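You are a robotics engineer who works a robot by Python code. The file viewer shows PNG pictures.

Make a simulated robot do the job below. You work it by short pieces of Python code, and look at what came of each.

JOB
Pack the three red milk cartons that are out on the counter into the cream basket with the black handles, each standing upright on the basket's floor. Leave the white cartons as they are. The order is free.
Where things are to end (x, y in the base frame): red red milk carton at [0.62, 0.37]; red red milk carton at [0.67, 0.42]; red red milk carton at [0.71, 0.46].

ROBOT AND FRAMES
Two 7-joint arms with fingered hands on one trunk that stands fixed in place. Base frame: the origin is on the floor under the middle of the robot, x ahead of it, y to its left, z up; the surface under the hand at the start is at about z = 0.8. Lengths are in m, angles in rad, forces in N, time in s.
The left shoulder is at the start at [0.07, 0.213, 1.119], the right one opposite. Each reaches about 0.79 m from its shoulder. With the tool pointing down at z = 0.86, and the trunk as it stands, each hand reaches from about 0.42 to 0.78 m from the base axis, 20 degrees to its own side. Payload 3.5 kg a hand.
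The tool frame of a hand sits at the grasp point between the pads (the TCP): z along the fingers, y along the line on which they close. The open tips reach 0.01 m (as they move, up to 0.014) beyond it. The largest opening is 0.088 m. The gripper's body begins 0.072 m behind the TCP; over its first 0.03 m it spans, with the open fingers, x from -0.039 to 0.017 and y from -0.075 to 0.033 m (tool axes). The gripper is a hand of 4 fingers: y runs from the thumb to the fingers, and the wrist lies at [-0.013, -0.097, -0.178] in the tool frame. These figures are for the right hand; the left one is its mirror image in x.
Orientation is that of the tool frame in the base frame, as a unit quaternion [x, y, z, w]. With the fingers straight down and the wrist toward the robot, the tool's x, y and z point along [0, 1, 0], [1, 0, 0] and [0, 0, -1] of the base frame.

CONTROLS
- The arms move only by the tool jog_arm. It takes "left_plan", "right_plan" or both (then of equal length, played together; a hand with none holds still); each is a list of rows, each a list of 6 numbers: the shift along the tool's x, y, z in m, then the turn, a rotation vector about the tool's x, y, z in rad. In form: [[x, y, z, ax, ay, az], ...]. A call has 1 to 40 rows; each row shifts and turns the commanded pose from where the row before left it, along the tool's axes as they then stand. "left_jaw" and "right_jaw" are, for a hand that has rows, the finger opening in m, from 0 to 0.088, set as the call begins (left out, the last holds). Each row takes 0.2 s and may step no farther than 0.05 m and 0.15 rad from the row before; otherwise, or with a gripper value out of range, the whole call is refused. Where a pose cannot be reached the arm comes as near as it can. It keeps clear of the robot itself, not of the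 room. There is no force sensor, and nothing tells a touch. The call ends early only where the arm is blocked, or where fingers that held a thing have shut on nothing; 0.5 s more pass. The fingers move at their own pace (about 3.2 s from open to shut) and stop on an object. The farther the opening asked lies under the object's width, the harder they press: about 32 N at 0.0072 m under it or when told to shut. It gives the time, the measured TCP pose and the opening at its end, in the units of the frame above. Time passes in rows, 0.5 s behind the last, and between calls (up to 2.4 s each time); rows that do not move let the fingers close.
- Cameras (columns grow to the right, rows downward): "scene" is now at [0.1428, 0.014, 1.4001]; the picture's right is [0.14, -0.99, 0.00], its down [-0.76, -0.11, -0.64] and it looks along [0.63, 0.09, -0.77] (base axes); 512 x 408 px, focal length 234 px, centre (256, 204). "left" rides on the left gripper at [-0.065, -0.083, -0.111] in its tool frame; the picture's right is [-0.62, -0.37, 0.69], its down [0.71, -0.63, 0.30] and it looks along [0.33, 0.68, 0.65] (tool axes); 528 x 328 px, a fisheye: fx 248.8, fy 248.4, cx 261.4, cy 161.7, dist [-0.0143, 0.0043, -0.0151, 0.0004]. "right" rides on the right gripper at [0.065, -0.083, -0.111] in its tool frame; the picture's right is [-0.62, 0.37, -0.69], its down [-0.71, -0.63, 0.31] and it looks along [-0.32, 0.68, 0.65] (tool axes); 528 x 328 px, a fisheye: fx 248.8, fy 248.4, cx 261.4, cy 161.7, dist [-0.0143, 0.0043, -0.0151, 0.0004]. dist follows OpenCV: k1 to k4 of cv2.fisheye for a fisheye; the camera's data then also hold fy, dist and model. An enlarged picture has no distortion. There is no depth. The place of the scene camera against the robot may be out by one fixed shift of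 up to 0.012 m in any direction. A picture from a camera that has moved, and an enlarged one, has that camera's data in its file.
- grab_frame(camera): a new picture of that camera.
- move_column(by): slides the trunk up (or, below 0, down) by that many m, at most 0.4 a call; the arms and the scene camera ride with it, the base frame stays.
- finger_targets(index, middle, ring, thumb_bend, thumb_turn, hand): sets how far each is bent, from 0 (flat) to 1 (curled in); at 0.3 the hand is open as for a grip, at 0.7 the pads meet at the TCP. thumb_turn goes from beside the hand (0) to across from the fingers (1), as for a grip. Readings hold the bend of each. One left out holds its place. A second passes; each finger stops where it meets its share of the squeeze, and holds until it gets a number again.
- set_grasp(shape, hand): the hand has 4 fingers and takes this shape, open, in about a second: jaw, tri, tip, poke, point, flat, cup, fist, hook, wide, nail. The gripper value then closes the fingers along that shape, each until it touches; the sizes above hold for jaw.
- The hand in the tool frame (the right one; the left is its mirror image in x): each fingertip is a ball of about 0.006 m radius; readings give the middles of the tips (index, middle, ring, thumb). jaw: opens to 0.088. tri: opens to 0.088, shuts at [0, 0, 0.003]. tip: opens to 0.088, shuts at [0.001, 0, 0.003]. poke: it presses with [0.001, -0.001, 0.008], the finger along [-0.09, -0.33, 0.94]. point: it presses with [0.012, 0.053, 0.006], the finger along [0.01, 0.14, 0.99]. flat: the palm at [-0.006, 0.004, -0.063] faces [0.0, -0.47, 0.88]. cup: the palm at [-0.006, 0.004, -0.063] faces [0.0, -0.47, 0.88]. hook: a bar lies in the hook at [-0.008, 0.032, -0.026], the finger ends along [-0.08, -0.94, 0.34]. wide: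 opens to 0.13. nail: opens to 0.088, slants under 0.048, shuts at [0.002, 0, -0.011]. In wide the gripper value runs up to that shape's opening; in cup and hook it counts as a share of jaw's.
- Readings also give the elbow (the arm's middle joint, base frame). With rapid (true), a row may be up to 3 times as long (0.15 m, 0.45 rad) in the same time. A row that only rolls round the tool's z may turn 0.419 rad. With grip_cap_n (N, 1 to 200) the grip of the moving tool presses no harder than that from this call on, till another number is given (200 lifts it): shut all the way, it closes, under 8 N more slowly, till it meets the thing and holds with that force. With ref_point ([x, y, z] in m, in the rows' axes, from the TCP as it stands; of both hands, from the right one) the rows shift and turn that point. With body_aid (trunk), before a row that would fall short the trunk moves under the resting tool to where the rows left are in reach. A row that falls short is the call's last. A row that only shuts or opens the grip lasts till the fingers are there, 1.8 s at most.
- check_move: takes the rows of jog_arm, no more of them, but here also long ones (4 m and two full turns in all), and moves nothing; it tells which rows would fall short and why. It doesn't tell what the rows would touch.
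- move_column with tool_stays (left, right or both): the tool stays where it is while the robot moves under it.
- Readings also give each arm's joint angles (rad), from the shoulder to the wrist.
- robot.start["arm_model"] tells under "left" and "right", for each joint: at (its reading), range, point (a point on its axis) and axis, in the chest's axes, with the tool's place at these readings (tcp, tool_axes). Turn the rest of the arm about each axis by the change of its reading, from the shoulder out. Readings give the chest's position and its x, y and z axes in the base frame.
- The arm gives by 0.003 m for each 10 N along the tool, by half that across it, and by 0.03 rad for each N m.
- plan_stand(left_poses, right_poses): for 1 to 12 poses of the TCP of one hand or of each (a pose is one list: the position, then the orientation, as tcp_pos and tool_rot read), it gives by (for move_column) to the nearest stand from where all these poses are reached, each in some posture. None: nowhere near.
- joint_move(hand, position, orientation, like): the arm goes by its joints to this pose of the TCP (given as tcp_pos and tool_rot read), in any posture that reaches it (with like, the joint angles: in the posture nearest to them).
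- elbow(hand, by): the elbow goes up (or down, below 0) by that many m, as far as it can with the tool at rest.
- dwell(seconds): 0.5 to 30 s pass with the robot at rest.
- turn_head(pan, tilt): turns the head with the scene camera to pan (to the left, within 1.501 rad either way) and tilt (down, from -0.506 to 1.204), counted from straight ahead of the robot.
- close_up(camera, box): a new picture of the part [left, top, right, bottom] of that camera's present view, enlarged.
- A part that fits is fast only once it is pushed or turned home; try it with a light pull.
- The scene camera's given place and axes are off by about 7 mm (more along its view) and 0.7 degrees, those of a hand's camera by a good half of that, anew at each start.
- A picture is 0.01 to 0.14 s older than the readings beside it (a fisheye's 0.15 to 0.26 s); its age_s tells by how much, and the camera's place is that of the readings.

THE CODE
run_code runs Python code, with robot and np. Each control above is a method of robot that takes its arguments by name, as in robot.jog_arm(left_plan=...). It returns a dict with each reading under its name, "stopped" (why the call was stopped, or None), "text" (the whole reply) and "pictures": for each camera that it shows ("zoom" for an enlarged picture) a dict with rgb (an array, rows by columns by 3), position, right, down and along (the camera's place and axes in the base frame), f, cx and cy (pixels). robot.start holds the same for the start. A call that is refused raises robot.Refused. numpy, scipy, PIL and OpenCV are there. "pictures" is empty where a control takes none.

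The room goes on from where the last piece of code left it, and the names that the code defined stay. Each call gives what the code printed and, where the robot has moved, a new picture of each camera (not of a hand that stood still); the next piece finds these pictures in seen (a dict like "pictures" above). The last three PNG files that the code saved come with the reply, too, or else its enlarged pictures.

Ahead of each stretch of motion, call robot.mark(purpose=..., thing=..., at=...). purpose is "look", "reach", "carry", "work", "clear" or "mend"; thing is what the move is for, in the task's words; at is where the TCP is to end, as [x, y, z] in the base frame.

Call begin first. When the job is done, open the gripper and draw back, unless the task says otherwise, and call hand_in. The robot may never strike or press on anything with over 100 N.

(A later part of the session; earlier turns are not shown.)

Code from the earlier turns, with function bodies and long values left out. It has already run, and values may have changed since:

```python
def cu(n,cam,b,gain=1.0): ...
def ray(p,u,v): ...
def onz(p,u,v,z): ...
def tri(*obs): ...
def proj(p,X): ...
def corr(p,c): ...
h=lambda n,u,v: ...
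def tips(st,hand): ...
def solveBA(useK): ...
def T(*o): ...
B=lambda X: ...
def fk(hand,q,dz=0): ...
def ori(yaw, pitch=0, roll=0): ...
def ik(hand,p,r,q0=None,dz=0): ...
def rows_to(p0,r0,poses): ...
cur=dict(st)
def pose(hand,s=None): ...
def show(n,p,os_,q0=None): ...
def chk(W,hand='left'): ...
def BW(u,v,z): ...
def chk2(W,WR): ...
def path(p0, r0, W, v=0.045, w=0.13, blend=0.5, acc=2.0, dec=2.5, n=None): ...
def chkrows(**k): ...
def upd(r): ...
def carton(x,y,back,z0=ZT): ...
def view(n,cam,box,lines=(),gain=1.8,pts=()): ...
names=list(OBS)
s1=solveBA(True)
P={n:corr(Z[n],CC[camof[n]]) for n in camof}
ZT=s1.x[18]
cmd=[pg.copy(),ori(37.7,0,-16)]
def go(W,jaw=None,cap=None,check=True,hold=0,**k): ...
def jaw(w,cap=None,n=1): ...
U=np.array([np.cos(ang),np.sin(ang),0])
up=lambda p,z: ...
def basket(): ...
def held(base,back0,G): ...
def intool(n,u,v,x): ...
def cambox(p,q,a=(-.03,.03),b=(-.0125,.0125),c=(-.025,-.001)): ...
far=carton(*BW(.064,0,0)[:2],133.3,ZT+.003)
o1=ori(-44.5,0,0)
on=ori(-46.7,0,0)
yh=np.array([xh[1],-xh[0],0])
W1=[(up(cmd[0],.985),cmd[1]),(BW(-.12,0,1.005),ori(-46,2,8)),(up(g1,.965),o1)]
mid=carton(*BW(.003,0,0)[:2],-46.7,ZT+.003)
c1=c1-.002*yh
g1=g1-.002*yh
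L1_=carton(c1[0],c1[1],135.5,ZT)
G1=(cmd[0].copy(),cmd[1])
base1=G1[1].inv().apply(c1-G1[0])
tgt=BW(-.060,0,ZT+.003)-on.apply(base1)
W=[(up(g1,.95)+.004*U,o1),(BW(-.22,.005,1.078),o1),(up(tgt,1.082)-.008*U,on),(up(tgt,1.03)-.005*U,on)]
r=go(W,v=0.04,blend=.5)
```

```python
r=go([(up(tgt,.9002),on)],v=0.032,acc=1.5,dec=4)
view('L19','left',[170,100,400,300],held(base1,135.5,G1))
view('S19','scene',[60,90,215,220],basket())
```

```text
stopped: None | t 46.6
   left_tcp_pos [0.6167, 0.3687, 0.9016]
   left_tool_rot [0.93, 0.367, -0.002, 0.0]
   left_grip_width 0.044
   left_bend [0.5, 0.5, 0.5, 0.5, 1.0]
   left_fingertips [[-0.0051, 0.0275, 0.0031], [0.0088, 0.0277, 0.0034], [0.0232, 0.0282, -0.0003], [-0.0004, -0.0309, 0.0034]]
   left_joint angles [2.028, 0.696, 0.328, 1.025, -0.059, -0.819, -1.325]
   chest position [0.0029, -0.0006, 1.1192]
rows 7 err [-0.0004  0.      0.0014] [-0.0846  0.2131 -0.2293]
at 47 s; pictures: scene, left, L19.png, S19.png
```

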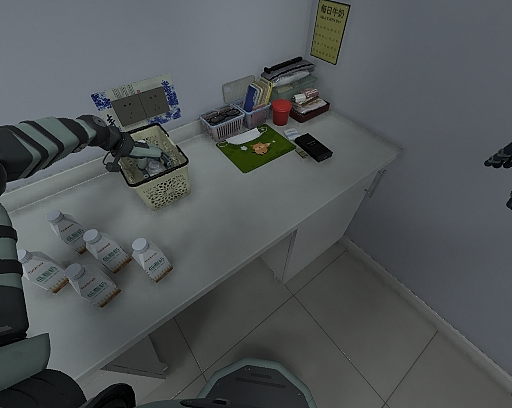

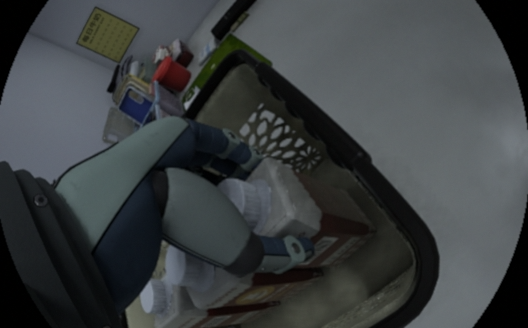

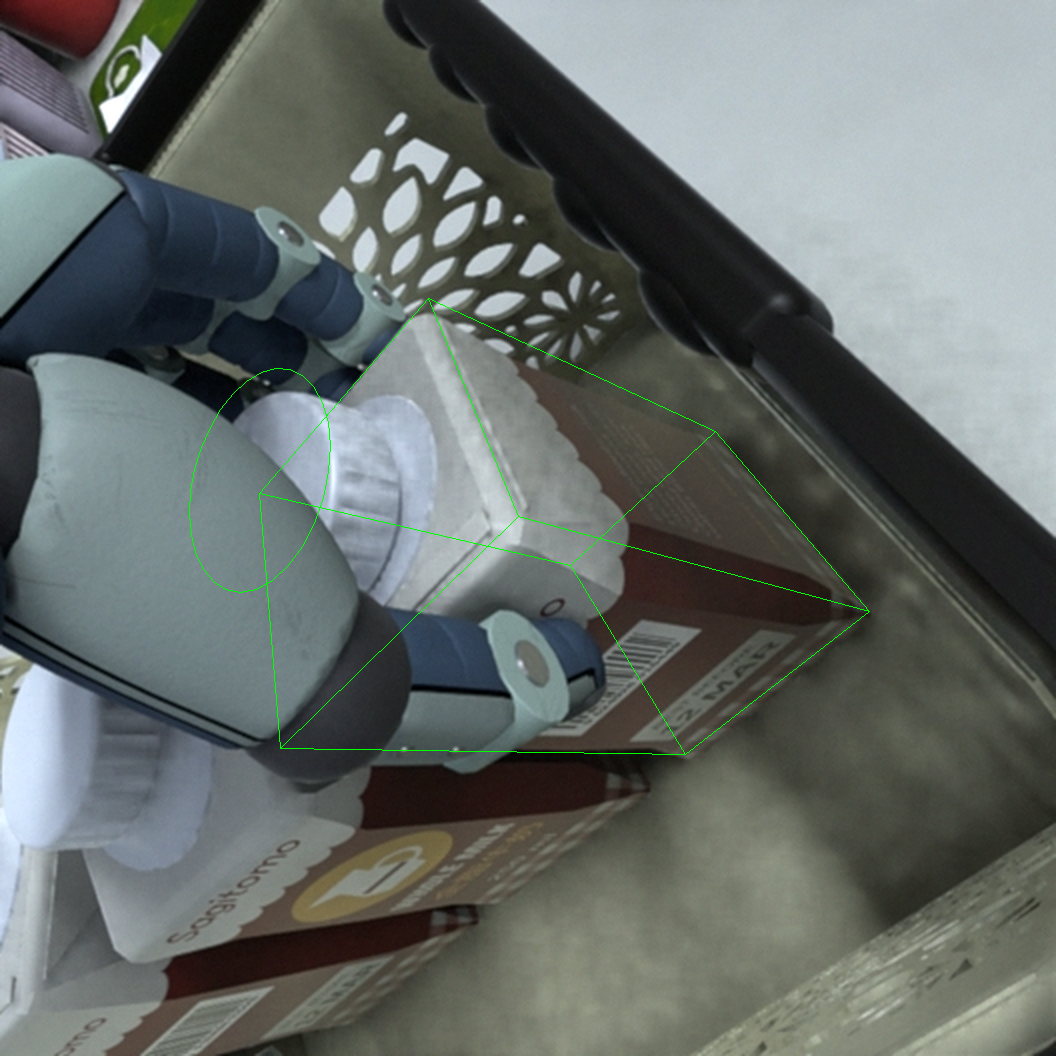

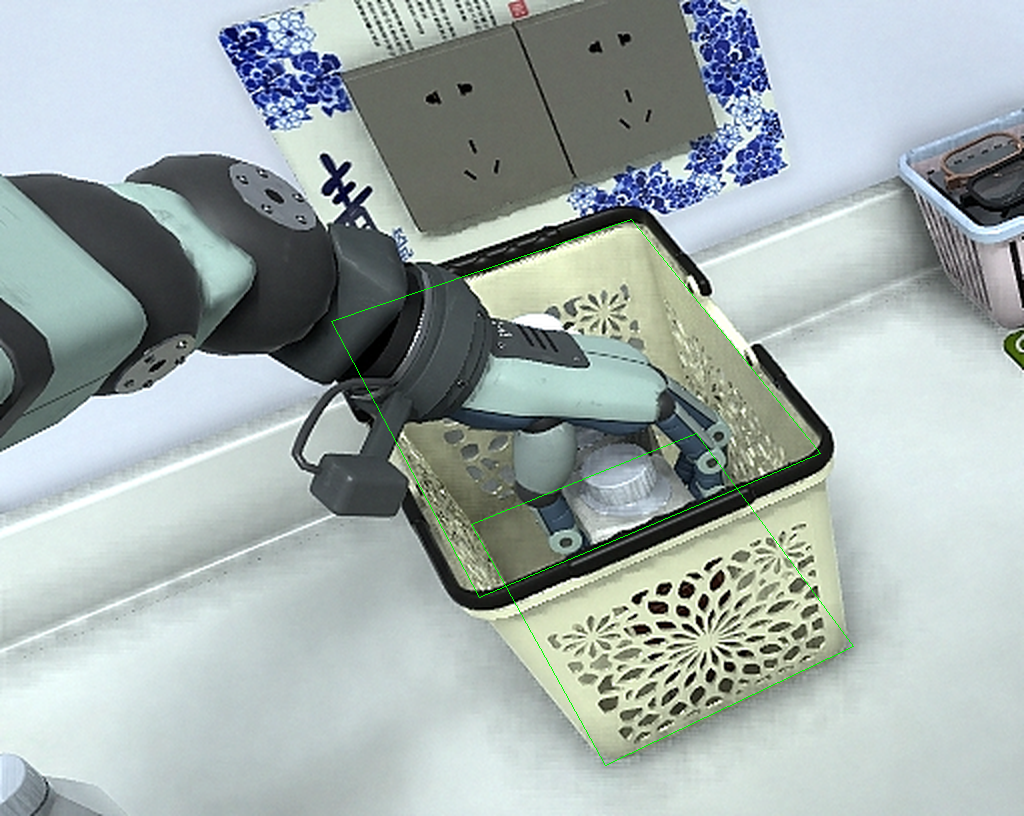

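```python
end=BW(-.16,.03,1.12)
robot.mark(purpose='clear',thing='red milk carton',at=end.round(3).tolist())
jaw(0.070)
r=go([(up(cmd[0],1.0),on),(end,ori(-40))],jaw=0.088,acc=3)
near=carton(*BW(-.060,0,0)[:2],133.3,ZT+.003)
view('L20','left',[170,180,400,328])
view('S20','scene',[95,110,205,220],basket(),gain=1.3)
view('S21','scene',[0,195,185,320],gain=1.6,pts=[s1.x[19+3*names.index(k):22+3*names.index(k)] for k in('wA','wB','wC','wD','wE')])
```

```text
stopped: None | t 48.0
   left_tcp_pos [0.6164, 0.3681, 0.9001]
   left_tool_rot [0.93, 0.367, -0.002, 0.0]
   left_grip_width 0.07
   left_bend [0.38, 0.39, 0.38, 0.38, 0.98]
   left_fingertips [[-0.0049, 0.0412, 0.0036], [0.0079, 0.0401, 0.0031], [0.0241, 0.0405, -0.0006], [0.0004, -0.0418, 0.0032]]
   left_joint angles [2.023, 0.696, 0.33, 1.019, -0.059, -0.819, -1.323]
   chest position [0.0027, -0.0007, 1.1191]
stopped: None | t 50.3
   left_tcp_pos [0.5258, 0.3254, 1.1209]
   left_tool_rot [0.906, 0.422, -0.002, 0.0]
   left_grip_width 0.0828
   left_bend [0.3, 0.3, 0.3, 0.34, 0.97]
   left_fingertips [[-0.0052, 0.0486, 0.0019], [0.009, 0.0499, 0.0037], [0.0235, 0.0506, 0.0001], [0.0002, -0.051, 0.0009]]
   left_joint angles [2.845, 0.668, 0.169, 1.515, 0.312, -0.88, -1.18]
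   chest position [0.0037, 0.0001, 1.1185]
rows 9 err [-0.0002 -0.      0.0009] [-0.0969  0.2078 -0.0493]
at 50 s; pictures: scene, left, L20.png, S20.png, S21.png
```

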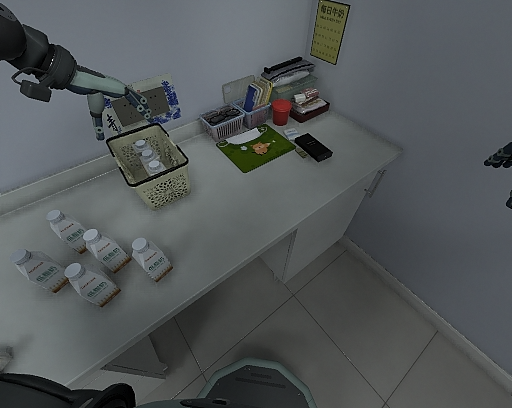

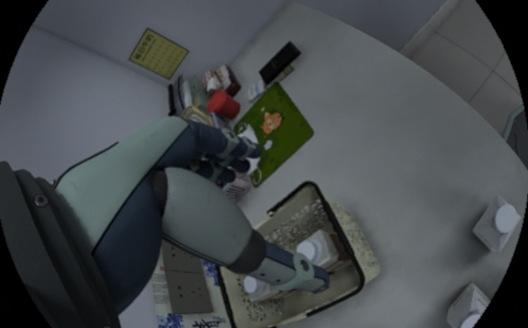

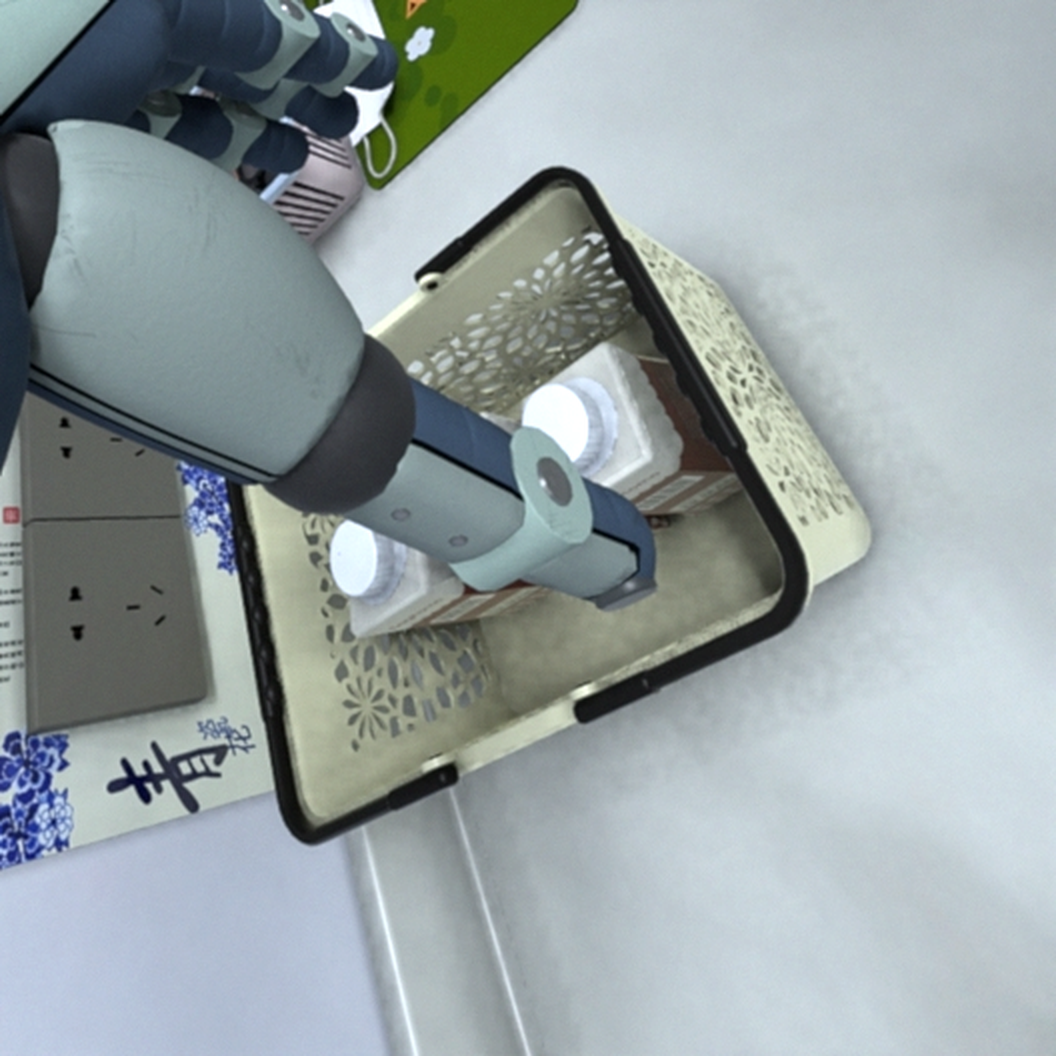

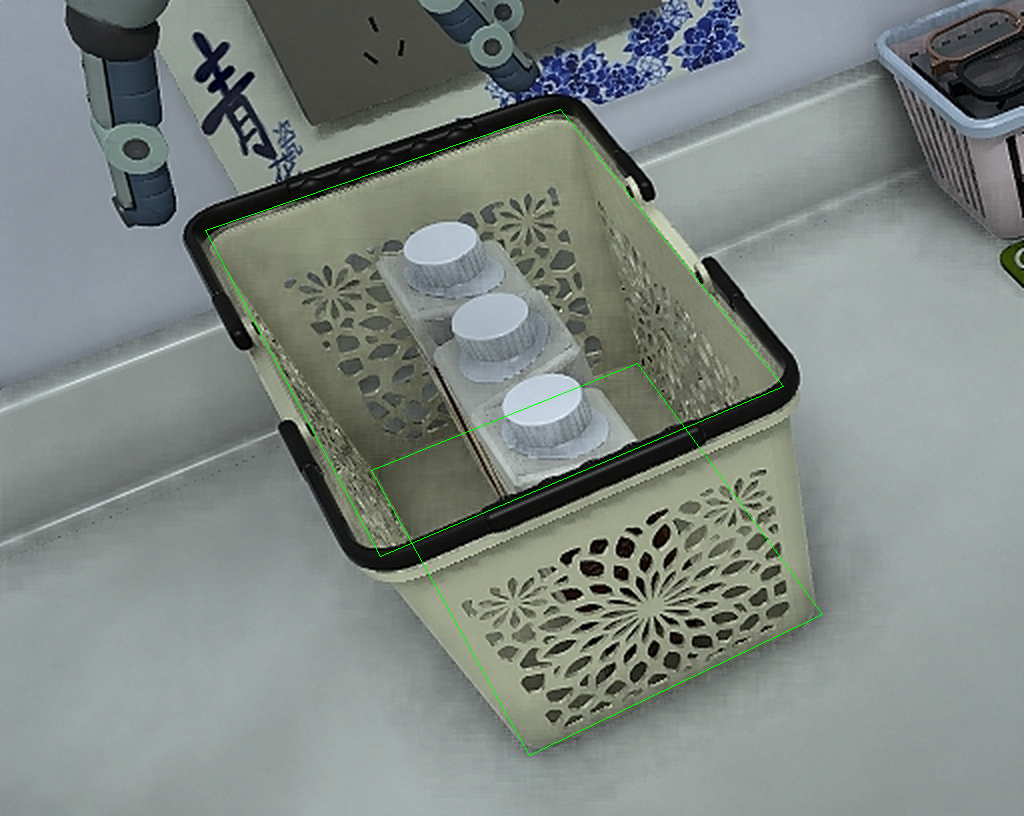

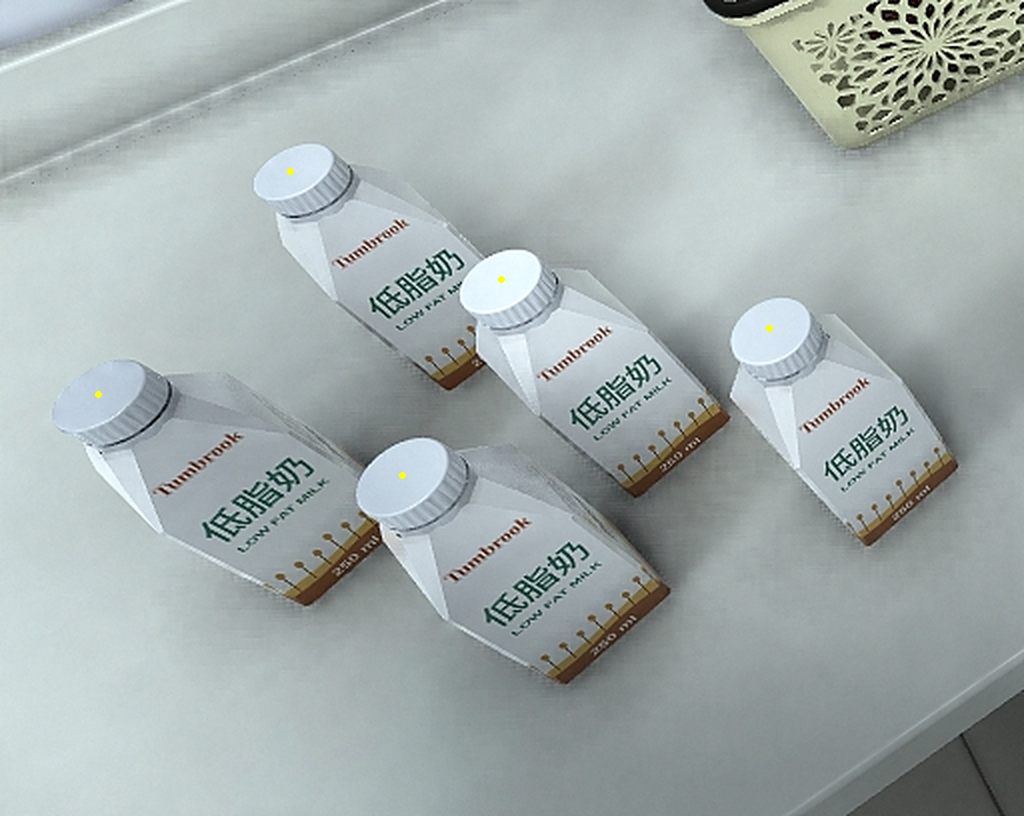

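```python
print(T(h('S20',440,243),h('L20',354,556)),T(h('S20',542,399),h('L20',556,424)))
for a in [(440,243),(490,316),(542,399)]:print(onz(P['S20'],a[0]/2,a[1]/2,.9365))
```

```text
(array([0.7084, 0.4566, 0.9354]), [0.0017, 0.0017]) (array([0.617 , 0.3719, 0.9368]), [0.0016, 0.0016])
[0.7094 0.4557 0.9365]
[0.6653 0.4137 0.9365]
[0.6192 0.3719 0.9365]
at 50 s; pictures: none, as the robot has not moved
```

Request:
hand_in()

```text
Handed in.
```

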